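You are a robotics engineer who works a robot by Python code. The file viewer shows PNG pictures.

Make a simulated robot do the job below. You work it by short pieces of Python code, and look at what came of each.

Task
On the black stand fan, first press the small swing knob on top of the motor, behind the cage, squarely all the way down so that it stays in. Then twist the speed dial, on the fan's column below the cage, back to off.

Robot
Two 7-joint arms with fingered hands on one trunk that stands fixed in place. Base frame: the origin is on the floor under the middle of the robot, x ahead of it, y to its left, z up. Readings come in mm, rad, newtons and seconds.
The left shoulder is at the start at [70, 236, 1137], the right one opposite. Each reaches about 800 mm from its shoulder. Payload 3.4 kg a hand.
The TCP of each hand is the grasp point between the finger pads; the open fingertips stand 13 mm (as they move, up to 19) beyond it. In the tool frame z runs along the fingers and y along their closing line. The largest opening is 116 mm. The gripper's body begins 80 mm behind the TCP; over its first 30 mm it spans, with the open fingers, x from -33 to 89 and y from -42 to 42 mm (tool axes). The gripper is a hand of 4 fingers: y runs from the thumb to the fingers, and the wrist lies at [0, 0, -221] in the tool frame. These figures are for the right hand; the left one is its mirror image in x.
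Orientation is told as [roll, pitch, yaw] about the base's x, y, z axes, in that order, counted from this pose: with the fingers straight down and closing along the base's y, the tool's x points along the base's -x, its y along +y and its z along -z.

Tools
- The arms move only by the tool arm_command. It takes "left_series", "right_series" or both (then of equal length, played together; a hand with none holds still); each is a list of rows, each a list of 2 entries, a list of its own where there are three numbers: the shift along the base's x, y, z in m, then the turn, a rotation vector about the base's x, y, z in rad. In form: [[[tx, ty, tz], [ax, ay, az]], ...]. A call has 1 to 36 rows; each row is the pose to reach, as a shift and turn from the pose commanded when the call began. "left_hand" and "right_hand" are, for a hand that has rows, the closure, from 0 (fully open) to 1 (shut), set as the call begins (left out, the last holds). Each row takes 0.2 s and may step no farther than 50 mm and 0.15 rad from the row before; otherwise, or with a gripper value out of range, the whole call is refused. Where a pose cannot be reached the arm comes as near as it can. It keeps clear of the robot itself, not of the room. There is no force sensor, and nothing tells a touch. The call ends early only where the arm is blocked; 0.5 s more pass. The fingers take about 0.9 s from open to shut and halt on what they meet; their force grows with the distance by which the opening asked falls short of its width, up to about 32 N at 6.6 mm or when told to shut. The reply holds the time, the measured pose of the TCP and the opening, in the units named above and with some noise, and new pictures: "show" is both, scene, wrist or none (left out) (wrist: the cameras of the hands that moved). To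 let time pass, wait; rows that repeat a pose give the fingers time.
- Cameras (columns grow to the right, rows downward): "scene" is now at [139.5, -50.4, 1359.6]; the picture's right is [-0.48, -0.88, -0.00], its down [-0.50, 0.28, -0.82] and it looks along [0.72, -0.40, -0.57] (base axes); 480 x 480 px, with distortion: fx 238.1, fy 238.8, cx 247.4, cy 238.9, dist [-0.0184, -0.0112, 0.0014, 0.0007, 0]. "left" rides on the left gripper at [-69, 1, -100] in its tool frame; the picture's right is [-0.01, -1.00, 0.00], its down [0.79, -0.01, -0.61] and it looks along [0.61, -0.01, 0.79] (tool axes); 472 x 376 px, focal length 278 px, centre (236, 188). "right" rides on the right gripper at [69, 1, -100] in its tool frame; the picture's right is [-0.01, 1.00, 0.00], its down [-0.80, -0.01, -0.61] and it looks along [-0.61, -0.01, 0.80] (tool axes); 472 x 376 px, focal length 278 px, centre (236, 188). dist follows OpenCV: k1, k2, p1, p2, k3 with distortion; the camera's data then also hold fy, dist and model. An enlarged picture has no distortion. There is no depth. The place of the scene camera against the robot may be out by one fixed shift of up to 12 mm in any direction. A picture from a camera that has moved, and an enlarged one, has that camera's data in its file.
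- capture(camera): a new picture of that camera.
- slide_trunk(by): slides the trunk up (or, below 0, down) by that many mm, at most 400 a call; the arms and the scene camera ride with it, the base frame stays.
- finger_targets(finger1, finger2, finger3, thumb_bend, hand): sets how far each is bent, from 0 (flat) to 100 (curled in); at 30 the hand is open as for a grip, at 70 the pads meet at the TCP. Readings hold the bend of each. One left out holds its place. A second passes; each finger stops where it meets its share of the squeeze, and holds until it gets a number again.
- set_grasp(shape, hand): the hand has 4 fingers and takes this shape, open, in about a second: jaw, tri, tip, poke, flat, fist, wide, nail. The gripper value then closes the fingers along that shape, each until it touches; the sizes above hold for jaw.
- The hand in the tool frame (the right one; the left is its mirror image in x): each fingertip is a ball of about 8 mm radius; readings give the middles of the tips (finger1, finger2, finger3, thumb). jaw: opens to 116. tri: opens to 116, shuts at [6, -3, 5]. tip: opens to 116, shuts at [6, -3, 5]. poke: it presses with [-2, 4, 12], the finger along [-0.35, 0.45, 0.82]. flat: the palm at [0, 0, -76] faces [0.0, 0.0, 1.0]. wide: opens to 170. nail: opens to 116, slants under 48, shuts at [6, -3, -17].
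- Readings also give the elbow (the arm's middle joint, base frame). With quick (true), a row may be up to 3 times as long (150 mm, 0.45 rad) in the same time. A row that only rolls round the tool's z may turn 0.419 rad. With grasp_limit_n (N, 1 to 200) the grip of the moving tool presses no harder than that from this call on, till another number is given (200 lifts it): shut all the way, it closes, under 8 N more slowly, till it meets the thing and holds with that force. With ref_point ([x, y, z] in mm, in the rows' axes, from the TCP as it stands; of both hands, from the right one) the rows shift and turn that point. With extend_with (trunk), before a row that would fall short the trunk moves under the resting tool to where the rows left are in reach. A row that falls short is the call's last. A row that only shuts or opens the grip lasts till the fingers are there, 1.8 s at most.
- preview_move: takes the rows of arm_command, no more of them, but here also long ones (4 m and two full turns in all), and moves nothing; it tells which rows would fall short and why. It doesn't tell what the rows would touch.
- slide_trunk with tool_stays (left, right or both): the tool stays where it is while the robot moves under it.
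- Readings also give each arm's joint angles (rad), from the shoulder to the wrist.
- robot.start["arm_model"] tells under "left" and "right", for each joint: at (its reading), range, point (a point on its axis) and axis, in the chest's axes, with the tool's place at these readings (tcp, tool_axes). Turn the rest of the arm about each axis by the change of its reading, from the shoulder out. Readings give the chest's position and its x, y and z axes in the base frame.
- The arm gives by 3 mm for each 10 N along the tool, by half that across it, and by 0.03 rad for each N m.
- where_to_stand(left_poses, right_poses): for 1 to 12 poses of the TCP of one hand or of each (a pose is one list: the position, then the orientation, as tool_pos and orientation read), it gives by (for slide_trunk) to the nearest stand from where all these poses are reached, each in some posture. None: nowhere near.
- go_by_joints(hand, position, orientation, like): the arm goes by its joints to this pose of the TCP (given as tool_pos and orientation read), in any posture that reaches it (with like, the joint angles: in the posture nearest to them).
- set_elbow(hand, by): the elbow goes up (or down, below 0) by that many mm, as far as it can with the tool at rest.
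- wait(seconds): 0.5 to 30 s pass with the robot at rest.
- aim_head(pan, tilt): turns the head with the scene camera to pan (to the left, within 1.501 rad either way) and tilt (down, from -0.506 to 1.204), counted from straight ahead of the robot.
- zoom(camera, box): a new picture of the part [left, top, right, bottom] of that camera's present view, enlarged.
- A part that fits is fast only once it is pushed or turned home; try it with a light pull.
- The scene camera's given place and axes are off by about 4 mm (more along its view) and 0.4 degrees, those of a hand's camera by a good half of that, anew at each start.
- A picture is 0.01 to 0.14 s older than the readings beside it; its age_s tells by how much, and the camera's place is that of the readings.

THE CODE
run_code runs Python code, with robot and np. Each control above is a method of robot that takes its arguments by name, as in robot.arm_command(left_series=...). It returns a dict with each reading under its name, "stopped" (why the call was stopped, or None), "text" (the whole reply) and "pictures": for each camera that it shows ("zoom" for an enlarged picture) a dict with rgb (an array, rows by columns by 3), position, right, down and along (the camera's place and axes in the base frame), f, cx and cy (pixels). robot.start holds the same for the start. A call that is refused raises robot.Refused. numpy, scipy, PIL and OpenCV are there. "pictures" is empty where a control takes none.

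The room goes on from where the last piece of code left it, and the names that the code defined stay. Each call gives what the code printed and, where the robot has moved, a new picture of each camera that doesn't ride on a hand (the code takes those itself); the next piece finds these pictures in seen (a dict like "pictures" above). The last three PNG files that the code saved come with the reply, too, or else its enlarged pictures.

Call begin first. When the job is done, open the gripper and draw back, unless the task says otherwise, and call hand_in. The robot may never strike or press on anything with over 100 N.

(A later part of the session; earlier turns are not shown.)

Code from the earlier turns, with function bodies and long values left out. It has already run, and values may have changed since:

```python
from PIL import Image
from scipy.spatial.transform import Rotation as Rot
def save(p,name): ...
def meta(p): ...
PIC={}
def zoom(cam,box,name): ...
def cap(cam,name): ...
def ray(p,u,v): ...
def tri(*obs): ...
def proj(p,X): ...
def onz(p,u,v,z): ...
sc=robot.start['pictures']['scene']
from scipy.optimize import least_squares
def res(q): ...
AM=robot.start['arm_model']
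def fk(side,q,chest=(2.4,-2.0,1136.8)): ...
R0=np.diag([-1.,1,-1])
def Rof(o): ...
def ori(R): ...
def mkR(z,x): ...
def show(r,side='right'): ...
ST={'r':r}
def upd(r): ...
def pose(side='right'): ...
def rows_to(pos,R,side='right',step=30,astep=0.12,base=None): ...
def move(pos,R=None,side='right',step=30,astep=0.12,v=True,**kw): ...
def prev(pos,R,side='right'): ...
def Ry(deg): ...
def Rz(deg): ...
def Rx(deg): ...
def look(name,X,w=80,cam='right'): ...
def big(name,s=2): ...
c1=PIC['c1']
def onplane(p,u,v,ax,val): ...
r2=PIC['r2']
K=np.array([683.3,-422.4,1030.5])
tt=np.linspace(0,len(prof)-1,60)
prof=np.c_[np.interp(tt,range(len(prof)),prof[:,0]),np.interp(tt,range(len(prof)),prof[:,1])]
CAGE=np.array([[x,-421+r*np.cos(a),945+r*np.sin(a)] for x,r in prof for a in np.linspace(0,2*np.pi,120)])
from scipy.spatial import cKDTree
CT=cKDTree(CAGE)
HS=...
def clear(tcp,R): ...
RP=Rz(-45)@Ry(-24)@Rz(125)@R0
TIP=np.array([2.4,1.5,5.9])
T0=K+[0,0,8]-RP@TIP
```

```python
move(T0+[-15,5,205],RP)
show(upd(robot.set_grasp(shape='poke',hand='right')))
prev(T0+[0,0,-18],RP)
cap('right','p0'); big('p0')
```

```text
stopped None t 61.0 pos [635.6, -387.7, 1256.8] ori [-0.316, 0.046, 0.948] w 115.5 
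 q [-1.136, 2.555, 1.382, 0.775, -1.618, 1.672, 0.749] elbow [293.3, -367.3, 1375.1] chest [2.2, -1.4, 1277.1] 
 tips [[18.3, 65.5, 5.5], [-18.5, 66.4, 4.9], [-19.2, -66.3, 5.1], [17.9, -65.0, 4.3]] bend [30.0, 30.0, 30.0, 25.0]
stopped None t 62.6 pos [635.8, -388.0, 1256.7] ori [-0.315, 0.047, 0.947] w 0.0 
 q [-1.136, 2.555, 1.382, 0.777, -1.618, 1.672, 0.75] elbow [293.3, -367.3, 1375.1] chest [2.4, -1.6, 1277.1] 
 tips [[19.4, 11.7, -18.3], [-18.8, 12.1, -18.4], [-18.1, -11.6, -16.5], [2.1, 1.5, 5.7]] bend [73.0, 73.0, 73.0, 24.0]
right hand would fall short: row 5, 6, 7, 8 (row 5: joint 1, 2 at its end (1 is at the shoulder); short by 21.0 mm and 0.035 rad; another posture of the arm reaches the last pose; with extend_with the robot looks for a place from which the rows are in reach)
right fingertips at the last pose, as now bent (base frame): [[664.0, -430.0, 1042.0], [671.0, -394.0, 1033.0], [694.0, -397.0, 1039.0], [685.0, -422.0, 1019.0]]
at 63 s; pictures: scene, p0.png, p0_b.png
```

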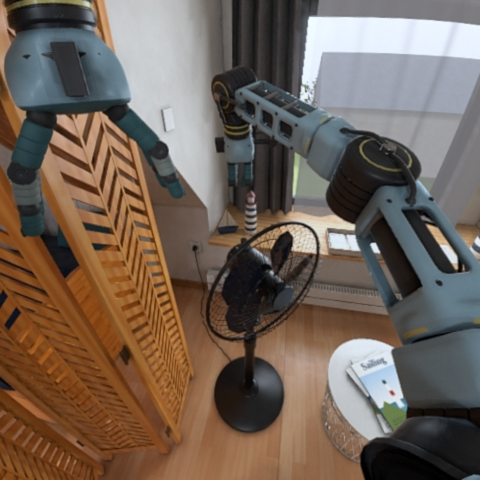

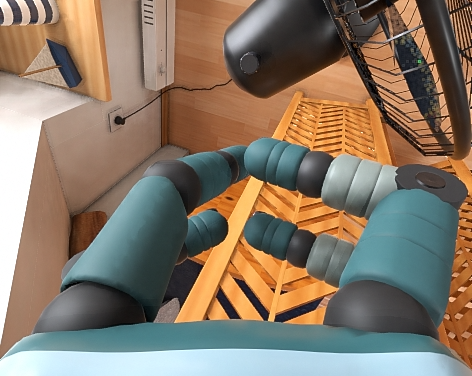

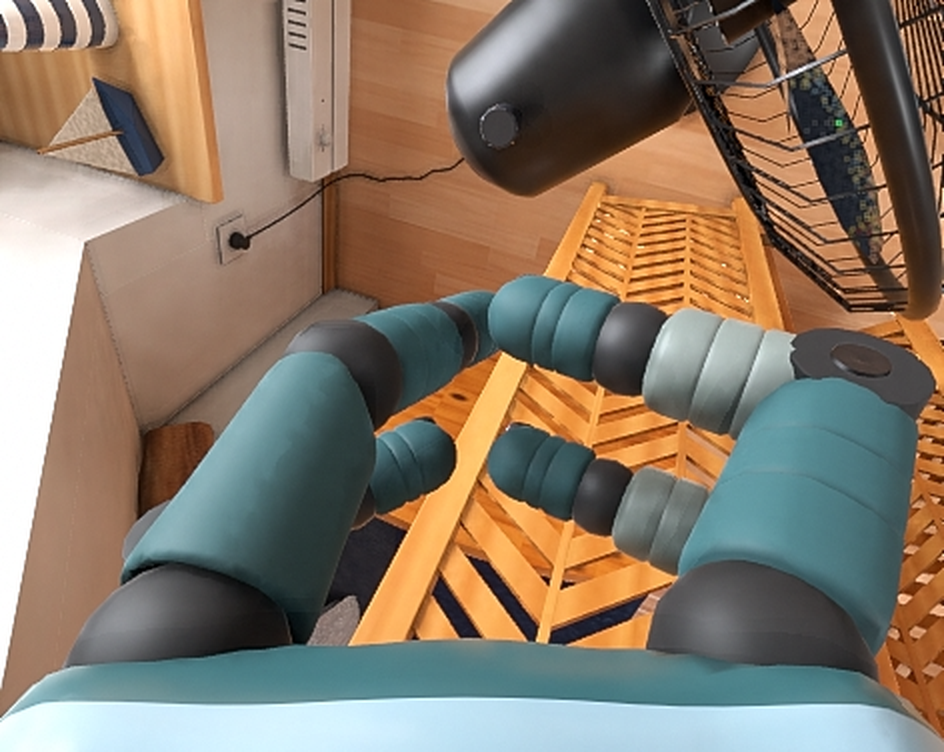

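```python
RNG=np.array(AM['right']['range'])
def chest(): return np.array(ST['r']['chest position'])
def ik(pos,R,q0,ch=None,elb=None,we=0.02):
    ch=chest() if ch is None else ch
    def f(q):
        P,T=fk('right',q,ch); o=np.r_[P[7]-pos,200*Rot.from_matrix(T@R.T).as_rotvec(),0.3*(q-q0)]
        if elb is not None: o=np.r_[o,we*(P[3]-elb)]
        return o
    s=least_squares(f,np.clip(q0,RNG[:,0]+1e-3,RNG[:,1]-1e-3),bounds=(RNG[:,0],RNG[:,1])); return s.x,np.linalg.norm(s.fun[:6])
def armclear(q,ch=None,tree=None):
    P,T=fk('right',q,chest() if ch is None else ch); tree=CT if tree is None else tree
    fa=np.linspace(P[3],P[5],15); return round(tree.query(fa)[0].min()-45)
rng=np.random.default_rng(0); sols=[]
for i in range(40):
    q,e=ik(T0+[0,0,-14],RP,rng.uniform(RNG[:,0],RNG[:,1]))
    if e<1: sols.append(q)
for q in sorted(sols,key=lambda q:-fk('right',q,chest())[0][3][2]):
    print(q.round(2),'elbow',fk('right',q,chest())[0][3].round(),'clear',armclear(q),'margin',np.minimum(q-RNG[:,0],RNG[:,1]-q).min().round(2))
```

```text
[ 1.78  0.42 -2.57  0.66 -1.04  0.96  0.32] elbow [ 326. -332. 1309.] clear 43 margin 0.0
[ 1.78  0.42 -2.57  0.66 -1.04  0.96  0.32] elbow [ 326. -332. 1309.] clear 43 margin 0.0
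[ 1.74 -0.03  2.38  0.66  0.62  0.88 -0.18] elbow [ 344. -248. 1304.] clear 46 margin 0.19
[ 1.63 -0.1   2.01  0.66  1.05  0.97 -0.28] elbow [ 345. -233. 1284.] clear 44 margin 0.3
[ 1.59  0.55 -1.87  0.66 -1.67  1.15  0.37] elbow [ 318. -355. 1275.] clear 36 margin 0.63
[ 1.52  0.56 -1.67  0.66 -1.84  1.21  0.36] elbow [ 317. -357. 1263.] clear 34 margin 0.63
[ 1.5  -0.14  1.61  0.67 -1.68 -1.08  2.82] elbow [ 344. -227. 1257.] clear 40 margin 0.18
[ 1.4   0.55 -1.33  0.67  1.04 -1.29 -2.82] elbow [ 315. -356. 1244.] clear 29 margin 0.18
[ 1.39 -0.12  1.29  0.67 -1.37 -1.18  2.82] elbow [ 342. -229. 1236.] clear 36 margin 0.18
[ 1.31 -0.09  1.06  0.66  1.99  1.25 -0.29] elbow [ 339. -236. 1222.] clear 32 margin 0.31
[ 1.23  0.47 -0.78  0.67  0.58 -1.4  -2.93] elbow [ 316. -342. 1214.] clear 22 margin 0.07
[ 1.24 -0.04  0.81  0.66  2.22  1.32 -0.25] elbow [ 336. -246. 1208.] clear 28 margin 0.36
[ 1.18  0.4  -0.52  0.67  0.35 -1.44 -3.  ] elbow [ 317. -330. 1202.] clear 19 margin 0.0
[ 1.17  0.4  -0.51  0.67  0.35 -1.44 -3.  ] elbow [ 317. -329. 1202.] clear 19 margin 0.0
[ 1.16  0.38 -0.44  0.66 -2.86  1.44  0.12] elbow [ 318. -325. 1200.] clear 19 margin 0.0
[ 1.16  0.38 -0.44  0.66 -2.86  1.44  0.12] elbow [ 318. -325. 1200.] clear 19 margin 0.0
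[ 1.16  0.38 -0.44  0.66 -2.86  1.44  0.12] elbow [ 318. -325. 1200.] clear 19 margin 0.0
[ 1.16  0.07  0.44  0.67 -0.57 -1.41  2.98] elbow [ 330. -267. 1194.] clear 22 margin 0.02
[ 1.15  0.09  0.37  0.67 -0.5  -1.42  3.  ] elbow [ 329. -272. 1192.] clear 21 margin 0.0
[ 1.15  0.09  0.37  0.67 -0.5  -1.42  3.  ] elbow [ 329. -272. 1192.] clear 21 margin 0.0
[ 1.15  0.09  0.37  0.67 -0.5  -1.42  3.  ] elbow [ 329. -272. 1192.] clear 21 margin 0.0
[ 1.15  0.09  0.37  0.67 -0.5  -1.42  3.  ] elbow [ 329. -272. 1192.] clear 21 margin 0.0
at 63 s; pictures: none, as the robot has not moved
```

```python
p,R=pose()
move([560,-420,1330],R)
Rm=Rz(30)@Ry(-35)@R0
move([470,-600,1340],Rm)
sols=[]
for i in range(30):
    q,e=ik(np.array([470,-600,1340]),Rm,rng.uniform(RNG[:,0],RNG[:,1]))
    if e<1: sols.append(q)
for q in sorted(sols,key=lambda q:q[1]):
    print(q.round(2),'elbow',fk('right',q,chest())[0][3].round(),'margin',np.minimum(q-RNG[:,0],RNG[:,1]-q).min().round(2))
```

```text
stopped None t 66.1 pos [561.1, -420.7, 1328.3] ori [-0.315, 0.049, 0.955] w 0.0 
 q [-0.794, 2.36, 1.138, 1.063, -1.443, 1.765, 0.77] elbow [227.0, -408.7, 1421.0] chest [4.2, -2.4, 1277.1] 
 tips [[17.9, 13.1, -21.5], [-18.7, 13.6, -21.9], [-18.4, -12.7, -20.6], [1.5, 1.6, 5.5]] bend [73.0, 73.0, 73.0, 26.0]
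stopped None t 68.1 pos [468.8, -599.5, 1341.0] ori [0.003, -0.614, 0.521] w 0.0 
 q [-0.661, 1.986, 1.161, 0.621, -1.171, 1.792, 0.609] elbow [163.7, -477.4, 1374.8] chest [2.8, -1.9, 1277.5] 
 tips [[17.9, 13.1, -21.5], [-18.7, 13.6, -21.9], [-18.4, -12.7, -20.6], [1.5, 1.6, 5.5]] bend [73.0, 73.0, 73.0, 26.0]
[2.22 0.56 1.46 0.55 1.7  1.93 0.04] elbow [ 241. -405. 1412.] margin 0.07
[2.33 0.56 1.72 0.55 1.38 1.85 0.05] elbow [ 230. -405. 1425.] margin 0.16
[2.13 0.57 1.26 0.55 1.96 2.   0.06] elbow [ 248. -407. 1401.] margin 0.01
[2.12 0.58 1.24 0.55 1.99 2.01 0.07] elbow [ 248. -408. 1399.] margin 0.0
[2.47 0.6  2.06 0.55 0.98 1.75 0.09] elbow [ 212. -411. 1436.] margin 0.26
[ 1.92  1.07 -0.69  0.55 -1.99  2.01  0.57] elbow [ 202. -466. 1351.] margin 0.0
[ 1.92  1.07 -0.69  0.56  1.15 -2.01 -2.57] elbow [ 202. -467. 1351.] margin 0.0
[ 1.92  1.07 -0.69  0.56  1.15 -2.01 -2.57] elbow [ 202. -467. 1351.] margin 0.0
[ 1.94  1.08 -0.75  0.55 -1.95  2.    0.58] elbow [ 200. -467. 1352.] margin 0.01
[ 2.03  1.11 -0.99  0.55 -1.77  1.95  0.59] elbow [ 193. -470. 1356.] margin 0.05
[ 2.1   1.13 -1.17  0.56  1.49 -1.92 -2.55] elbow [ 187. -471. 1359.] margin 0.09
[ 2.36  1.14 -1.8   0.56  1.87 -1.82 -2.56] elbow [ 174. -472. 1374.] margin 0.19
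[ 2.3   1.14 -1.65  0.55 -1.36  1.84  0.59] elbow [ 177. -472. 1371.] margin 0.17
[ 2.29  1.14 -1.64  0.55 -1.36  1.84  0.59] elbow [ 177. -472. 1370.] margin 0.16
[-0.59  2.05  0.88  0.56  2.17 -1.75 -2.59] elbow [ 167. -469. 1389.] margin 0.26
[-0.59  2.05  0.86  0.56  2.18 -1.74 -2.6 ] elbow [ 166. -469. 1389.] margin 0.27
[-0.5   2.1   0.57  0.55 -0.75  1.7   0.51] elbow [ 164. -464. 1400.] margin 0.31
[-0.44  2.31 -0.21  0.55 -0.03  1.63  0.33] elbow [ 172. -442. 1429.] margin 0.26
[-0.48  2.4  -0.49  0.56 -2.86 -1.64 -2.9 ] elbow [ 181. -431. 1437.] margin 0.0
[-0.74  2.57 -1.25  0.55  1.18  1.8   0.06] elbow [ 221. -407. 1431.] margin 0.0
at 68 s; pictures: scene
```

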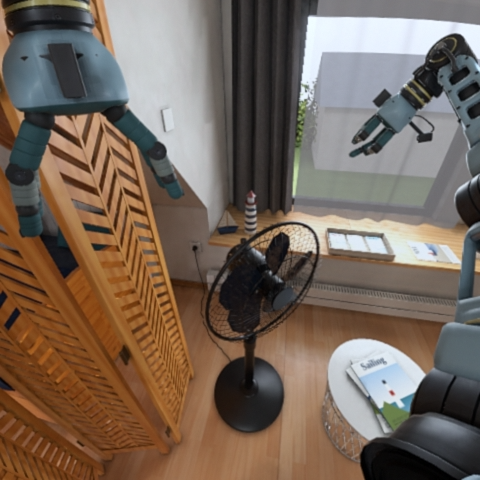

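```python
def simj(q1,q0=None):
    q0=np.array(ST['r']['right_joint angles']) if q0 is None else q0
    for t in np.linspace(0,1,9):
        P,T=fk('right',q0+(np.array(q1)-q0)*t,chest()); print(round(t,2),'tcp',P[7].round(),'wr',P[5].round(),'el',P[3].round(),'cage',round(CT.query(P)[0].min()))
q1=np.array([2.3,1.14,-1.64,0.62,-1.36,1.8,0.59]); simj(q1)
P,T=fk('right',q1,chest())
try:
    show(upd(robot.go_by_joints(hand='right',position=P[7].tolist(),orientation=ori(T).tolist(),like=q1.tolist())))
except robot.Refused as e: print('refused',e)
```

```text
0.0 tcp [ 465. -596. 1346.] wr [ 354. -660. 1527.] el [ 162. -475. 1378.] cage 224
0.12 tcp [ 399. -660. 1344.] wr [ 273. -707. 1520.] el [ 119. -490. 1372.] cage 275
0.25 tcp [ 351. -698. 1309.] wr [ 218. -745. 1479.] el [  91. -501. 1348.] cage 294
0.38 tcp [ 337. -708. 1259.] wr [ 202. -768. 1423.] el [  83. -508. 1318.] cage 278
0.5 tcp [ 358. -693. 1218.] wr [ 226. -773. 1376.] el [  96. -509. 1293.] cage 234
0.62 tcp [ 401. -663. 1204.] wr [ 276. -758. 1360.] el [ 123. -506. 1283.] cage 182
0.75 tcp [ 447. -628. 1224.] wr [ 332. -728. 1384.] el [ 153. -498. 1295.] cage 148
0.88 tcp [ 479. -601. 1275.] wr [ 368. -689. 1445.] el [ 174. -486. 1326.] cage 161
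1.0 tcp [ 484. -590. 1349.] wr [ 369. -648. 1529.] el [ 176. -472. 1371.] cage 220
stopped None t 75.2 pos [483.5, -589.9, 1347.8] ori [-0.075, -0.618, 0.599] w 0.0 
 q [2.264, 1.155, -1.534, 0.658, -1.419, 1.824, 0.616] elbow [176.6, -476.2, 1364.1] chest [2.7, -2.2, 1277.6] 
 tips [[17.9, 13.1, -21.5], [-18.7, 13.6, -21.9], [-18.4, -12.7, -20.6], [1.5, 1.6, 5.5]] bend [73.0, 73.0, 73.0, 26.0]
at 75 s; pictures: scene
```

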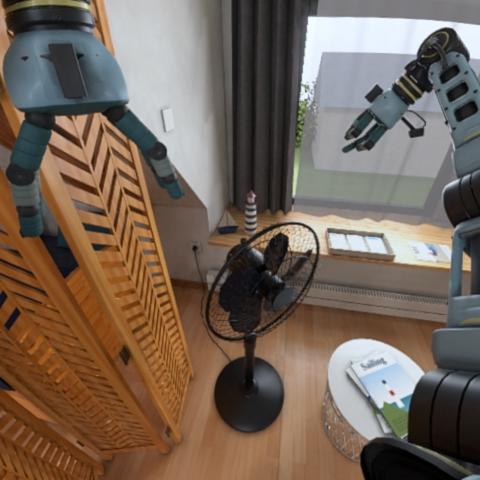

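```python
move(T0+[-15,5,205],RP)
prev(T0+[0,0,-18],RP)
```

```text
stopped None t 79.7 pos [670.3, -412.7, 1250.3] ori [-0.348, 0.232, 1.355] w 0.0 
 q [1.951, 0.475, -1.782, 0.534, -1.676, 1.553, 0.19] elbow [309.7, -334.0, 1370.1] chest [4.6, -0.9, 1278.3] 
 tips [[17.9, 13.1, -21.5], [-18.7, 13.6, -21.9], [-18.4, -12.7, -20.6], [1.5, 1.6, 5.5]] bend [73.0, 73.0, 73.0, 26.0]
every row is in reach
right fingertips at the last pose, as now bent (base frame): [[660.0, -430.0, 1045.0], [668.0, -394.0, 1036.0], [692.0, -397.0, 1045.0], [683.0, -422.0, 1020.0]]
at 80 s; pictures: scene
```

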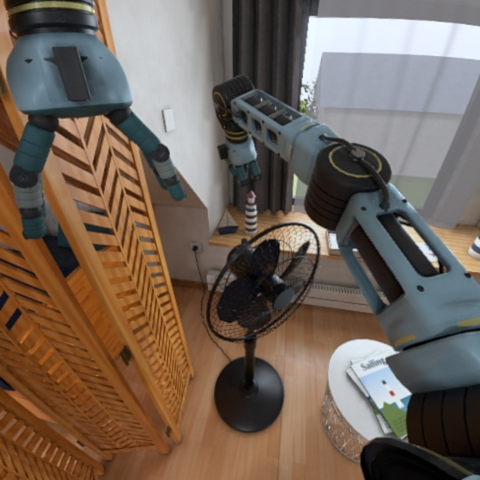

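```python
def tipw():
    p,R=pose(); return p+R@np.array(ST['r']['right_fingertips'][3])
move(T0+[0,0,80],RP); print('tip',tipw().round(1),'armclear',armclear(np.array(ST['r']['right_joint angles'])))
look('p1',K,100); big('p1f')
zoom('scene',[180,150,320,290],'s5')
print(proj(PIC['p1'],K))
```

```text
stopped None t 83.9 pos [680.8, -419.6, 1124.3] ori [-0.353, 0.239, 1.355] w 0.0 
 q [1.754, 0.599, -1.806, 0.752, -1.716, 1.339, 0.347] elbow [309.8, -367.2, 1318.7] chest [5.0, -2.1, 1278.6] 
 tips [[17.9, 13.1, -21.5], [-18.7, 13.6, -21.9], [-18.4, -12.7, -20.6], [1.5, 1.6, 5.5]] bend [73.0, 73.0, 73.0, 26.0]
tip [ 680.6 -422.4 1119.1] armclear 118
[237.75565214 188.98035682]
at 84 s; pictures: scene, p1.png, p1f_b.png, s5.png
```

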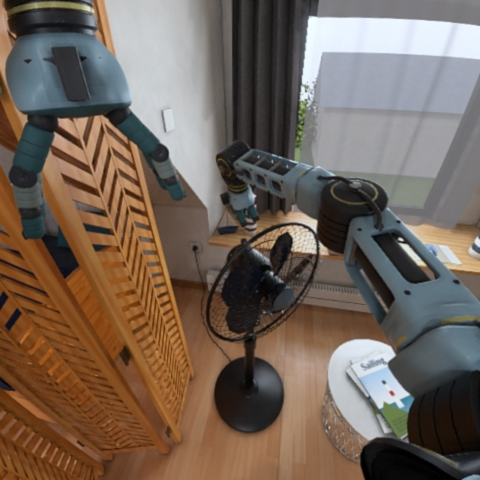

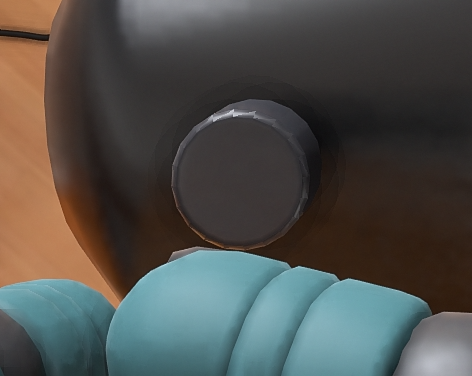

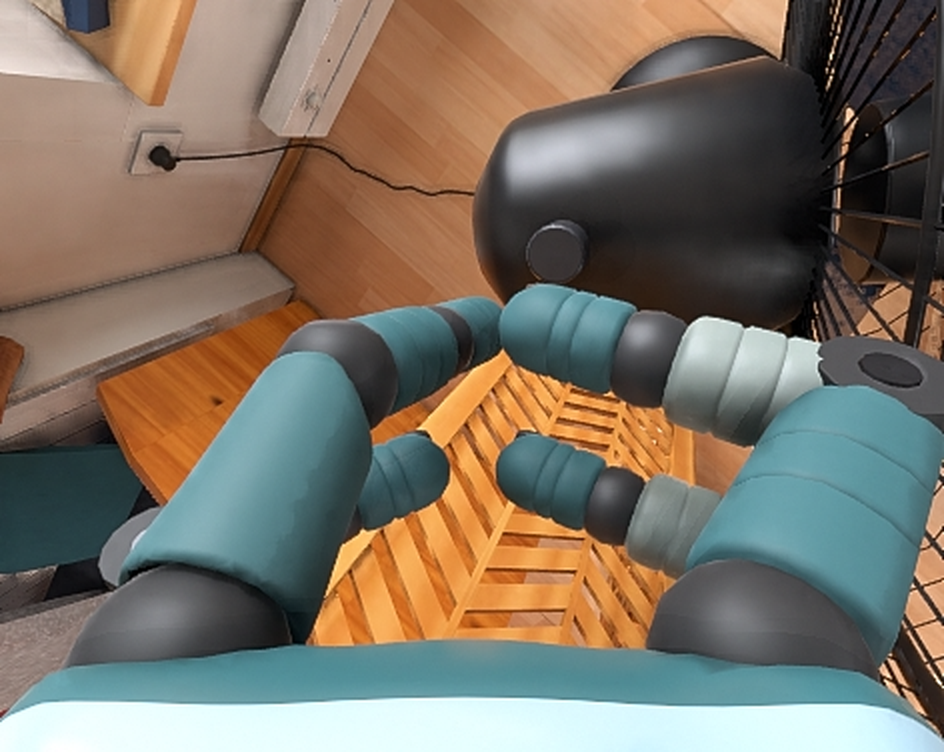

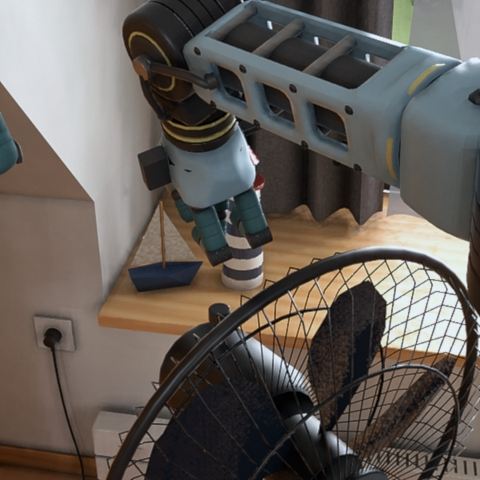

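```python
print(onz(PIC['p1'],240,182,1030.5), tri((PIC['k1'],239,187),(PIC['k2'],226,184),(PIC['k3'],251,185),(PIC['p1'],240,182)))
def shift(d,n=None,step=15,hold=0,v=True,**kw):
    d=np.array(d,float); n=n or int(max(1,np.ceil(np.linalg.norm(d)/step)))
    rows=[[(d*(i+1)/n/1000).tolist(),[0,0,0]] for i in range(n)]; rows+=[rows[-1]]*hold
    r=upd(robot.arm_command(right_series=rows,**kw))
    if v: show(r)
    return r
shift(K+[0,0,8+12]-tipw()); upd(robot.wait(seconds=0.5)); print('tip',tipw().round(1),'armclear',armclear(np.array(ST['r']['right_joint angles'])))
cap('right','p2'); big('p2')
look('s6',K+[0,0,15],60,'scene')
print(proj(PIC['s6'],K),proj(PIC['s6'],tipw()), proj(PIC['p2'],K)*2,proj(PIC['p2'],tipw())*2)
```

```text
[ 682.9 -423.4 1030.5] (array([ 683.3, -422.7, 1030.3]), [0.3, 0.5, 0.5, 0.8])
stopped None t 87.8 pos [685.2, -418.7, 1055.9] ori [-0.351, 0.239, 1.355] w 0.0 
 q [1.627, 0.579, -1.815, 0.721, -1.733, 1.215, 0.38] elbow [314.9, -360.7, 1287.6] chest [5.3, -2.2, 1278.6] 
 tips [[17.9, 13.1, -21.5], [-18.7, 13.6, -21.9], [-18.4, -12.7, -20.6], [1.5, 1.6, 5.5]] bend [73.0, 73.0, 73.0, 26.0]
tip [ 684.8 -421.6 1051. ] armclear 61
[244.16498446 271.67128892] [240.34266695 230.76320706] [509.88144172 297.64315691] [478.1569087  324.14958763]
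at 89 s; pictures: scene, p2.png, p2_b.png, s6.png
```

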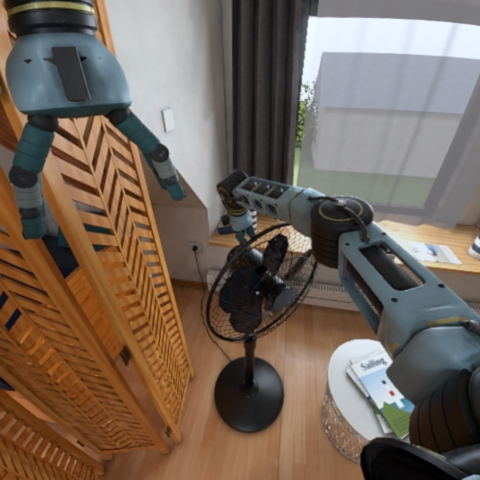

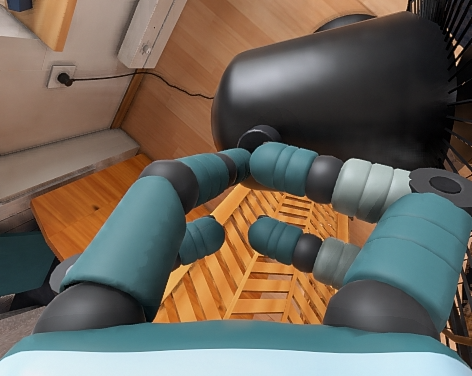

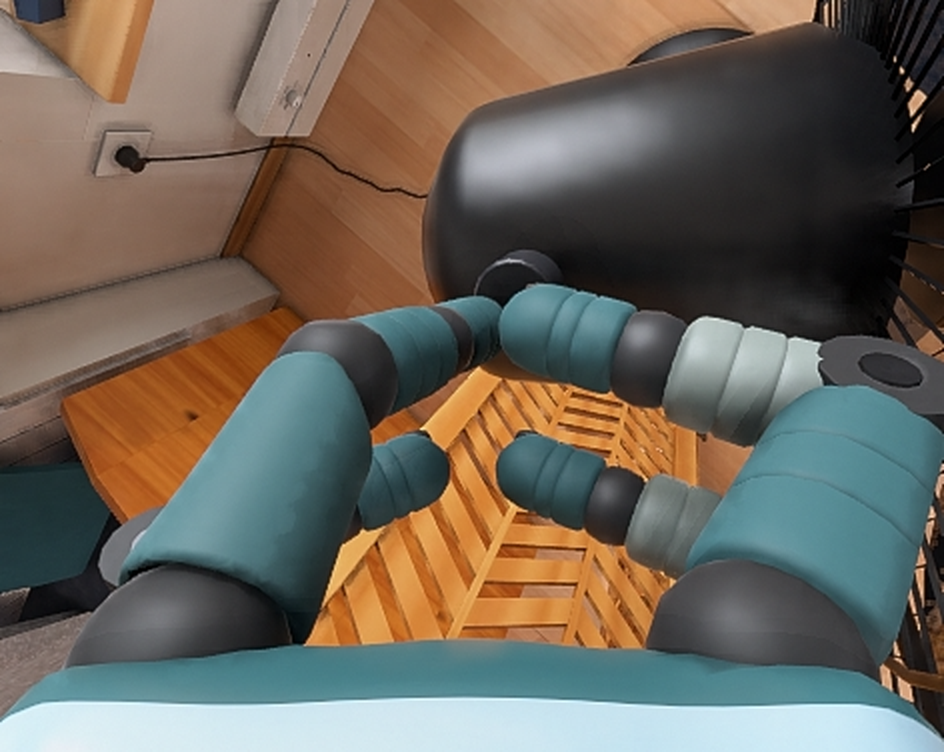

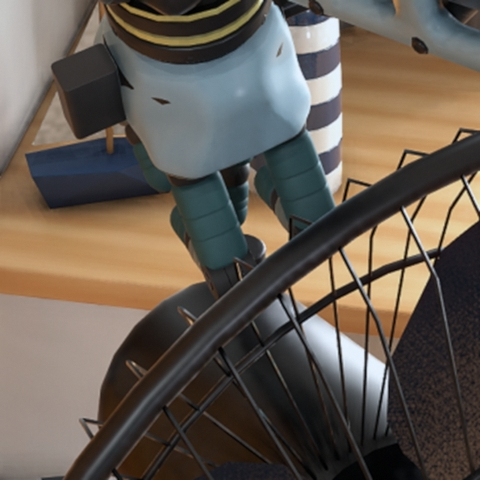

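```python
shift([-1.6,-1.0,0],v=False); t0=tipw(); print('tip',t0.round(1))
dz=(K[2]+8-13)-t0[2]
r=shift([0,0,dz],step=4,v=False,show='wrist'); tb=tipw(); rb=r
PIC['b1']=r['pictures']['right']
r=shift([0,0,90],step=25,v=False,show='wrist'); PIC['b2']=r['pictures']['right']
show(rb); print('bottom tip',tb.round(1),'wanted z',t0[2]+dz); show(r)
ims=[PIC['b1']['rgb'],PIC['b2']['rgb']]
for i in range(2):
    upd(robot.wait(seconds=0.5)); ims.append(cap('right','b%d'%(3+i))['rgb'])
Image.fromarray(np.vstack([np.hstack(ims[:2]),np.hstack(ims[2:])])).save('t.png')
```

```text
tip [ 683.7 -422.  1049.7]
stopped None t 93.4 pos [682.8, -418.5, 1035.1] ori [-0.355, 0.238, 1.355] w 0.0 
 q [1.59, 0.59, -1.819, 0.735, -1.742, 1.175, 0.398] elbow [312.3, -364.5, 1273.8] chest [2.5, 0.4, 1280.0] 
 tips [[17.9, 13.1, -21.5], [-18.7, 13.6, -21.9], [-18.4, -12.7, -20.6], [0.8, 0.9, 6.1]] bend [73.0, 73.0, 73.0, 30.0]
bottom tip [ 683.6 -420.9 1029.4] wanted z 1025.5
stopped None t 94.8 pos [681.7, -422.1, 1120.9] ori [-0.354, 0.237, 1.357] w 0.0 
 q [1.742, 0.602, -1.787, 0.749, -1.73, 1.339, 0.342] elbow [308.7, -368.7, 1314.9] chest [4.2, -2.2, 1278.3] 
 tips [[17.9, 13.1, -21.5], [-18.7, 13.6, -21.9], [-18.4, -12.7, -20.6], [0.8, 0.6, 5.2]] bend [73.0, 73.0, 73.0, 22.0]
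at 96 s; pictures: scene, b3.png, b4.png, t.png
```

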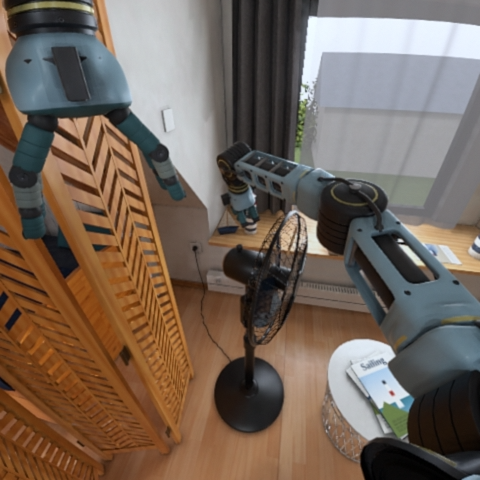

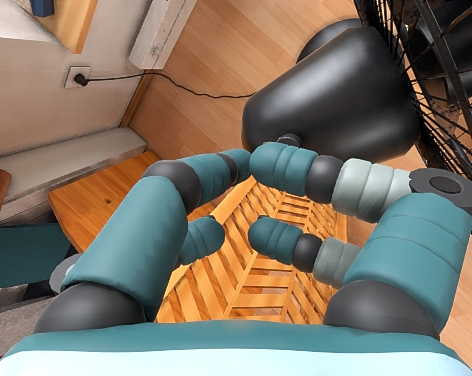

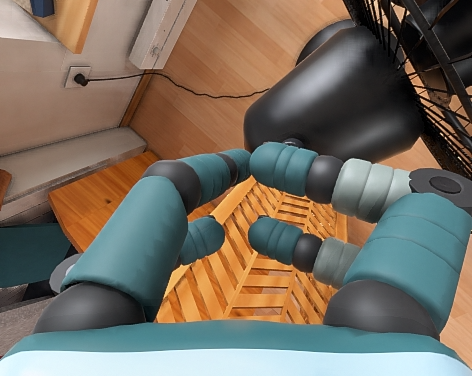

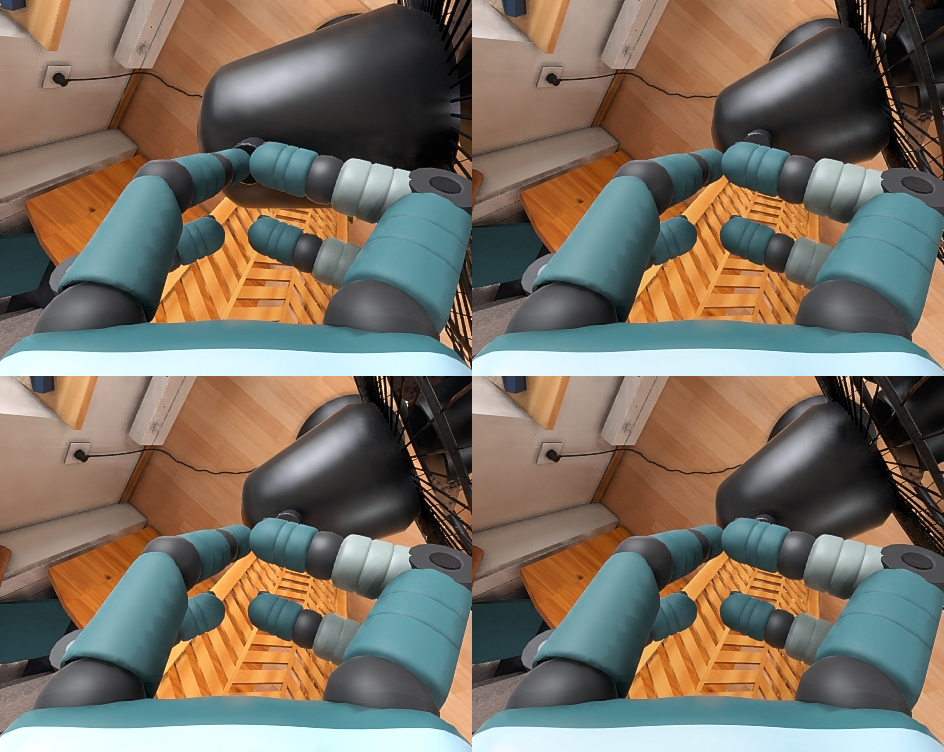

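```python
shift([-20,0,150],step=35)
SW=[]
for i in range(16):
    r=robot.wait(seconds=0.5); upd(r)
    rr=robot.capture(camera='right'); SW.append((rr.get('clock',r['clock']),rr['pictures']['right']))
print([s[0] for s in SW], rr.keys())
Image.fromarray(np.vstack([np.hstack([s[1]['rgb'][:170,130:] for s in SW[j*4:j*4+4]]) for j in range(4)])).save('t.png')
```

```text
stopped None t 99.7 pos [663.0, -422.7, 1272.7] ori [-0.352, 0.235, 1.357] w 0.0 
 q [1.976, 0.475, -1.738, 0.508, -1.714, 1.59, 0.147] elbow [306.4, -334.9, 1374.5] chest [4.5, -2.6, 1278.3] 
 tips [[17.9, 13.1, -21.5], [-18.7, 13.6, -21.9], [-18.4, -12.7, -20.6], [0.8, 0.6, 5.2]] bend [73.0, 73.0, 73.0, 22.0]
[100.2, 100.7, 101.3, 101.8, 102.4, 102.9, 103.5, 104.0, 104.6, 105.1, 105.7, 106.2, 106.8, 107.3, 107.8, 108.4] dict_keys(['stopped', 'text', 'taken', 'pictures'])
at 108 s; pictures: scene, t.png
```

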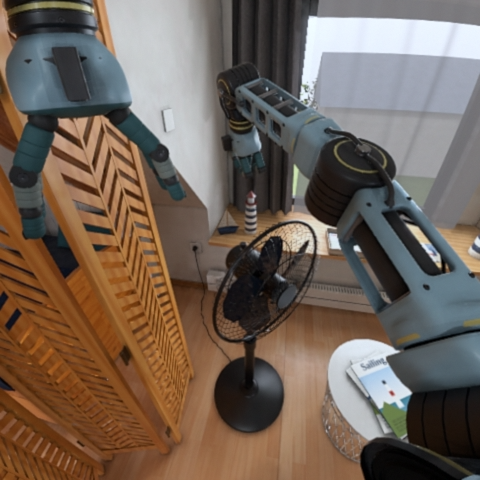

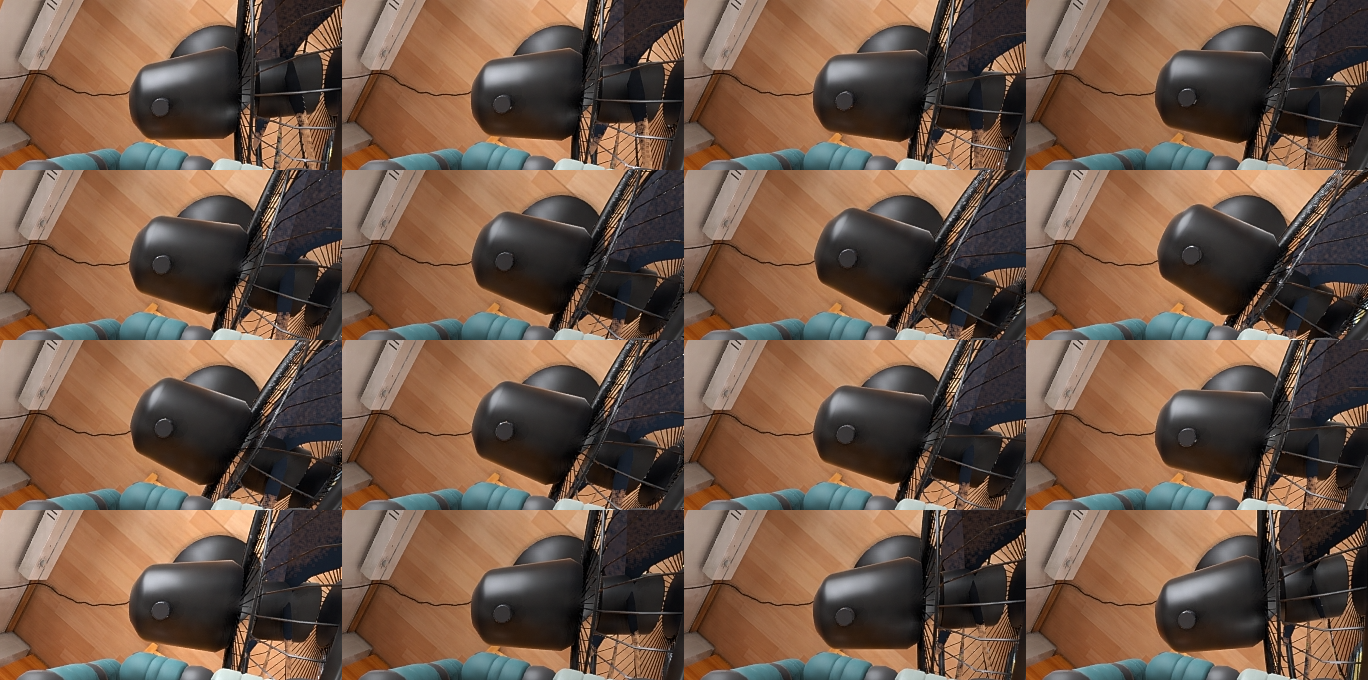

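```python
RH=mkR([1,0,0],[0,0,-1]); print(RH, ori(RH))
Rh=mkR([1,0,-0.6],[0,0,-1])
move([560,-440,1300],Rz(40)@Ry(-30)@R0)
prev([330,-460,1180],Rh)
sols=[]
for i in range(30):
    q,e=ik(np.array([330,-460,1180]),Rh,rng.uniform(RNG[:,0],RNG[:,1]))
    if e<1: sols.append(q)
for q in sorted(sols,key=lambda q:q[1]):
    print(q.round(2),'elbow',fk('right',q,chest())[0][3].round(),'margin',np.minimum(q-RNG[:,0],RNG[:,1]-q).min().round(2))
z2=dict(PIC['s3']); 
for x in (580,600,620): print(onplane(sc,230+238/6,270+167/6,0,x))
```

```text
solution.py:74: UserWarning: Gimbal lock detected. Setting third angle to zero since it is not possible to uniquely determine all angles.
[[ 0. -0.  1.]
 [ 0.  1.  0.]
 [-1.  0.  0.]] [ 0.         -1.57079633  0.        ]
stopped None t 112.8 pos [559.2, -439.6, 1299.2] ori [-0.001, -0.52, 0.692] w 0.0 
 q [2.039, 1.08, -1.529, 1.037, -1.272, 1.667, 0.93] elbow [205.9, -465.5, 1349.7] chest [3.2, -2.7, 1278.7] 
 tips [[17.9, 13.1, -21.5], [-18.7, 13.6, -21.9], [-18.4, -12.7, -20.6], [0.8, 0.6, 5.2]] bend [73.0, 73.0, 73.0, 22.0]
right hand would fall short: row 9 (row 9: joint 2, 4 at its end (1 is at the shoulder); short by 12.0 mm and 0.035 rad; another posture of the arm reaches the last pose; with extend_with the robot looks for a place from which the rows are in reach)
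right fingertips at the last pose, as now bent (base frame): [[304.0, -446.0, 1174.0], [324.0, -446.0, 1207.0], [324.0, -472.0, 1207.0], [337.0, -458.0, 1176.0]]
[ 2.64 -0.    1.81  2.51  1.74  1.4  -0.95] elbow [ 208. -263. 1516.] margin 0.0
[ 2.9   0.07  1.85  2.51 -1.51 -1.15  2.17] elbow [ 142. -282. 1541.] margin 0.0
[ 2.97  0.08  1.86  2.51 -1.54 -1.09  2.16] elbow [ 126. -287. 1544.] margin 0.0
[ 0.12  0.23  1.26  2.51 -2.08  2.01  1.16] elbow [ 112. -325. 1022.] margin 0.0
[-0.17  0.31  1.28  2.51  1.23 -1.76 -1.86] elbow [  37. -348. 1030.] margin 0.0
[-0.5   0.4   1.33  2.51  1.37 -1.47 -1.78] elbow [ -38. -369. 1064.] margin 0.0
[-0.5   0.4   1.33  2.51  1.37 -1.47 -1.78] elbow [ -39. -369. 1065.] margin 0.0
[-1.01  0.48  1.46  2.51  1.56 -1.05 -1.74] elbow [-121. -389. 1155.] margin 0.0
[-1.15  0.49  1.5   2.51 -1.53  0.93  1.4 ] elbow [-136. -391. 1185.] margin 0.0
[ 580.  -378.4  743.4]
[ 600.  -393.3  715.5]
[ 620.  -408.2  687.5]
at 113 s; pictures: scene
```

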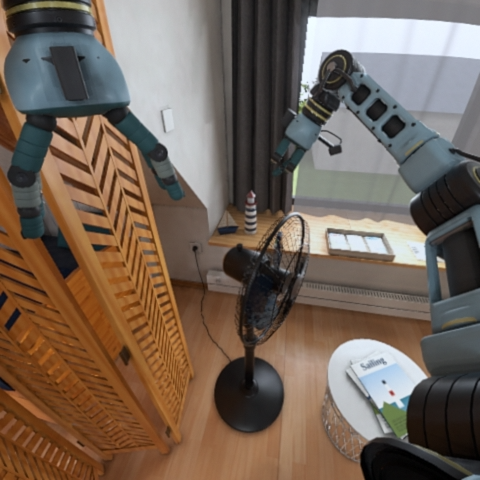

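```python
Rk=Rz(0)@Ry(-35)@R0
prev([290,-500,1230],Rk)
move([400,-490,1290],Rk)
move([290,-500,1230],Rk)
show(upd(robot.slide_trunk(by=-400)))
r=upd(robot.aim_head(pan=-0.65,tilt=0.6))
```

```text
every row is in reach
right fingertips at the last pose, as now bent (base frame): [[264.0, -486.0, 1236.0], [295.0, -486.0, 1258.0], [296.0, -512.0, 1258.0], [295.0, -498.0, 1224.0]]
stopped None t 116.6 pos [401.2, -489.0, 1290.2] ori [-0.001, -0.611, 0.008] w 0.0 
 q [2.145, 1.765, -1.401, 1.932, -1.515, 1.689, 1.733] elbow [45.9, -511.8, 1268.8] chest [1.6, -1.9, 1276.7] 
 tips [[17.9, 13.1, -21.5], [-18.7, 13.6, -21.9], [-18.4, -12.7, -20.6], [0.8, 0.6, 5.2]] bend [73.0, 73.0, 73.0, 22.0]
stopped None t 118.2 pos [292.5, -498.7, 1231.1] ori [0.003, -0.609, -0.007] w 0.0 
 q [2.197, 2.231, -1.377, 2.225, -1.452, 1.74, 1.578] elbow [-50.4, -469.1, 1197.2] chest [3.2, -2.1, 1278.4] 
 tips [[17.9, 13.1, -21.5], [-18.7, 13.6, -21.9], [-18.4, -12.7, -20.6], [0.8, 0.6, 5.2]] bend [73.0, 73.0, 73.0, 22.0]
stopped None t 124.0 pos [290.7, -498.1, 831.1] ori [0.002, -0.609, -0.006] w 0.0 
 q [2.194, 2.234, -1.379, 2.227, -1.454, 1.737, 1.574] elbow [-50.9, -469.2, 802.5] chest [1.1, -0.5, 879.6] 
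 tips [[17.9, 13.1, -21.5], [-18.7, 13.6, -21.9], [-18.4, -12.7, -20.6], [0.8, 0.6, 5.2]] bend [73.0, 73.0, 73.0, 22.0]
at 125 s; pictures: scene
```

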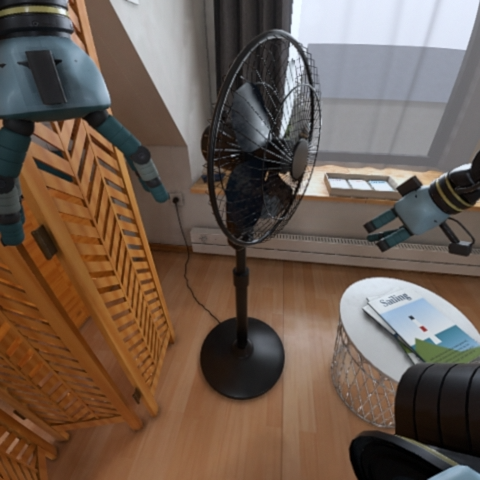

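```python
s7=cap('scene','s7')
# table top: fit circle to rim points in two views
A=[(352,365),(356,348),(368,337),(385,332),(410,335),(440,352),(355,385),(372,415),(400,445)]
B=[(340,305),(345,290),(358,280),(380,277),(410,283),(440,298),(345,330),(365,358),(392,378)]
def rs(q):
    return [np.linalg.norm(onz(p,u,v,q[2])[:2]-q[:2]+0)-q[3] for p,P in((sc,A),(s7,B)) for u,v in P]
def onzf(p,u,v,z):
    o,d=ray(p,u,v); return o+d*(z-o[2])/d[2]
def rs(q):
    return [np.linalg.norm(onzf(p,u,v,q[2])[:2]-q[:2])-q[3] for p,P in((sc,A),(s7,B)) for u,v in P]
f=least_squares(rs,[230,-750,450,200]); print(f.x.round(),np.round(f.fun))
zoom('scene',[200,200,280,280],'s8')
show(upd(robot.set_grasp(shape='jaw',hand='right')))
cap('right','d0'); big('d0')
```

```text
[ 196. -803.  404.  227.] [-1. -0. -3.  0.  5. -2. -1. -3.  7. -3.  0.  4.  3. -0. -5. -2.  1. -0.]
stopped None t 128.3 pos [290.5, -498.4, 830.9] ori [0.002, -0.608, -0.005] w 114.3 
 q [2.194, 2.236, -1.379, 2.225, -1.454, 1.737, 1.573] elbow [-50.9, -469.2, 802.5] chest [1.1, -0.5, 879.6] 
 tips [[18.4, 62.2, 4.9], [-19.3, 62.0, 4.7], [-18.2, -62.9, 5.4], [17.1, -64.4, 5.5]] bend [33.0, 33.0, 32.0, 30.0]
at 128 s; pictures: scene, s8.png, d0.png, d0_b.png
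```

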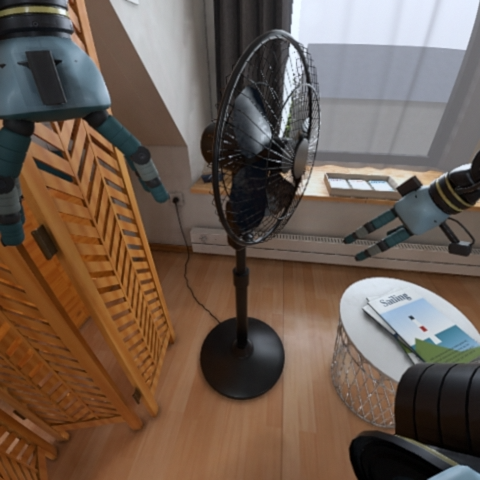

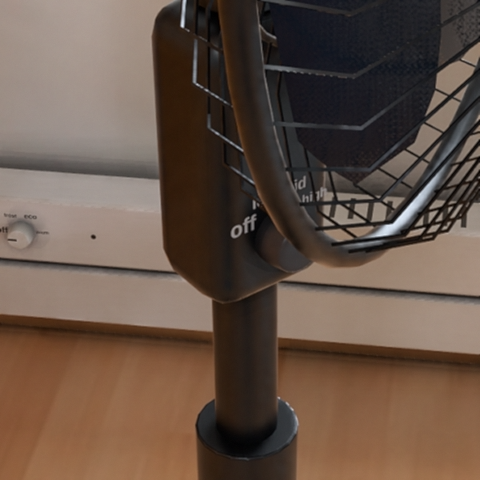

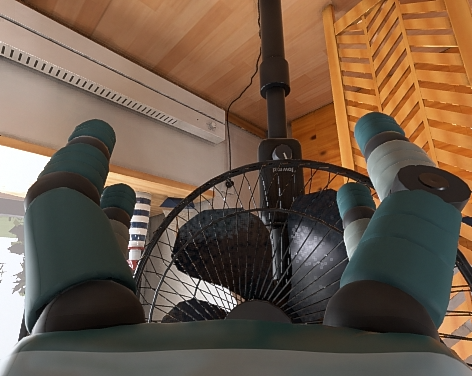

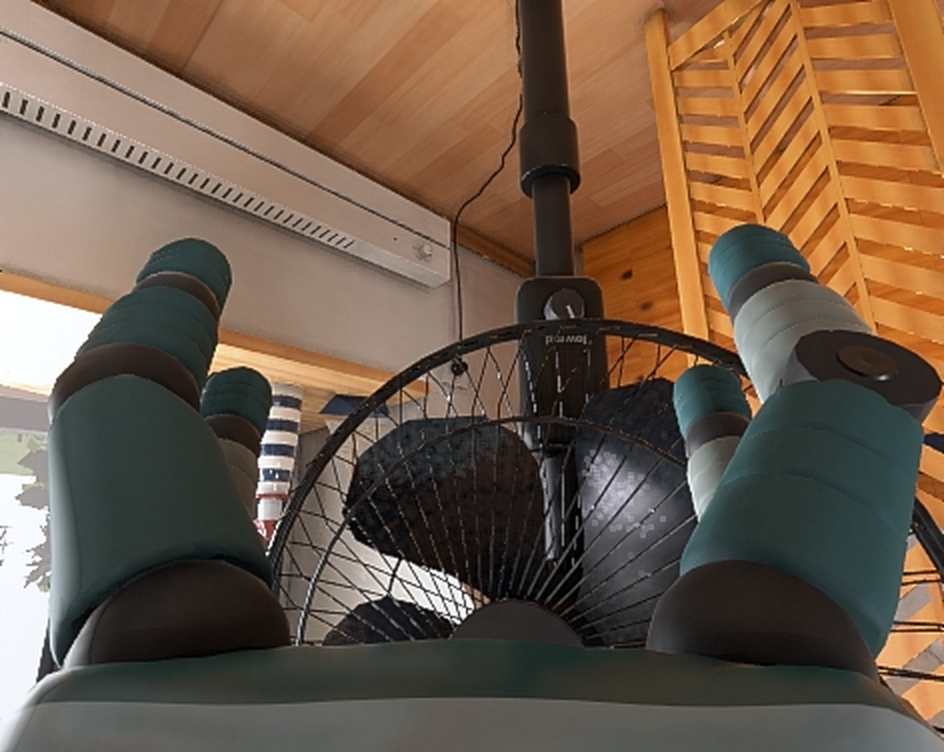

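```python
show(upd(robot.slide_trunk(by=-190)))
r=upd(robot.aim_head(pan=-0.65,tilt=0.4))
D=np.array([600,-421,680.])
look('d1',D,80); look('s9',D,60,'scene')
```

```text
stopped None t 133.3 pos [290.3, -498.0, 640.9] ori [0.002, -0.608, -0.005] w 116.0 
 q [2.189, 2.229, -1.372, 2.222, -1.45, 1.738, 1.576] elbow [-51.9, -470.7, 612.6] chest [2.3, -0.9, 687.6] 
 tips [[19.1, 66.0, 4.7], [-19.3, 66.7, 4.4], [-18.1, -66.1, 5.1], [18.5, -66.3, 4.2]] bend [30.0, 30.0, 30.0, 27.0]
at 135 s; pictures: scene, d1.png, s9.png
```

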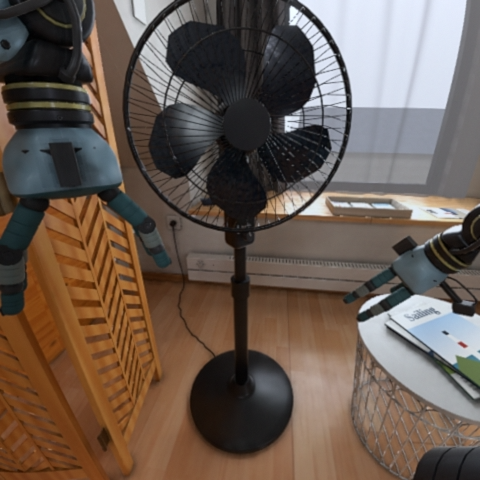

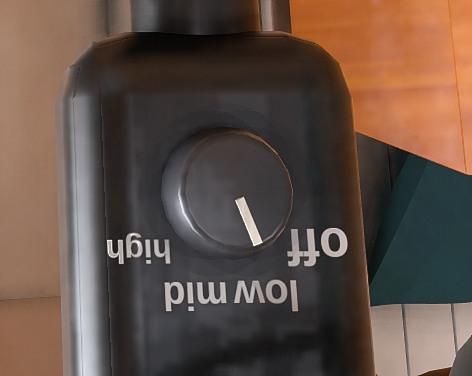

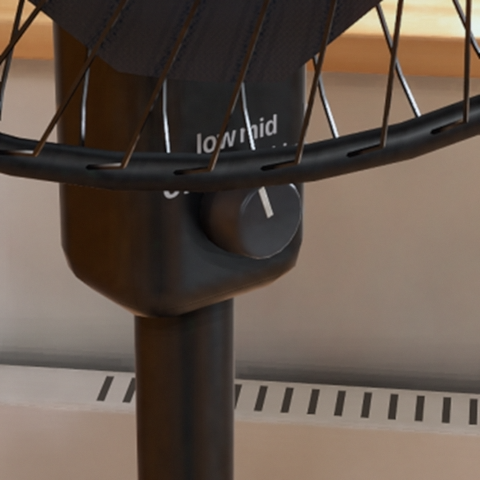

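```python
print(tri((PIC['d1'],235,192),(PIC['s9'],268,218)), tri((PIC['d1'],235,192),(PIC['d0'],566/2,303/2)))
D=tri((PIC['d1'],235,192),(PIC['d0'],566/2,303/2))[0]
prev([380,-420,600],Rz(0)@Ry(-45)@R0)
move([380,-420,600],Rz(0)@Ry(-45)@R0); upd(robot.wait(seconds=0.5)); look('d2',D,80)
move([390,-300,600],Rz(-20)@Ry(-45)@R0); upd(robot.wait(seconds=0.5)); look('d3',D,80)
move([400,-520,600],Rz(25)@Ry(-45)@R0); upd(robot.wait(seconds=0.5)); look('d4',D,80)
```

```text
(array([ 596.4, -424.8,  684.3]), [5.0, 5.0]) (array([ 589.4, -423.8,  680. ]), [0.1, 0.1])
every row is in reach
right fingertips at the last pose, as now bent (base frame): [[371.0, -355.0, 583.0], [398.0, -355.0, 610.0], [398.0, -487.0, 610.0], [372.0, -487.0, 583.0]]
stopped None t 139.0 pos [382.2, -421.1, 600.1] ori [0.005, -0.784, -0.003] w 116.0 
 q [2.136, 2.171, -1.665, 2.454, -1.707, 1.3, 1.866] elbow [-38.2, -478.5, 615.1] chest [0.8, -0.9, 687.0] 
 tips [[19.1, 66.0, 4.7], [-19.3, 66.7, 4.4], [-18.1, -66.1, 5.1], [18.5, -66.3, 4.2]] bend [30.0, 30.0, 30.0, 27.0]
stopped None t 140.3 pos [383.2, -405.3, 600.3] ori [0.002, -0.782, -0.047] w 116.0 
 q [2.147, 2.136, -1.681, 2.512, -1.768, 1.325, 2.002] elbow [-30.7, -483.2, 617.8] chest [0.8, -0.8, 686.5] 
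 tips [[19.1, 66.0, 4.7], [-19.3, 66.7, 4.4], [-18.1, -66.1, 5.1], [18.5, -66.3, 4.2]] bend [30.0, 30.0, 30.0, 27.0]
stopped None t 142.5 pos [398.9, -521.0, 601.8] ori [0.001, -0.791, 0.442] w 116.0 
 q [2.239, 2.032, -1.752, 1.81, -1.293, 1.398, 0.963] elbow [-3.5, -493.6, 624.3] chest [0.8, -1.1, 687.5] 
 tips [[19.1, 66.0, 4.7], [-19.3, 66.7, 4.4], [-18.1, -66.1, 5.1], [18.5, -66.3, 4.2]] bend [30.0, 30.0, 30.0, 27.0]
at 143 s; pictures: scene, d2.png, d3.png, d4.png
```

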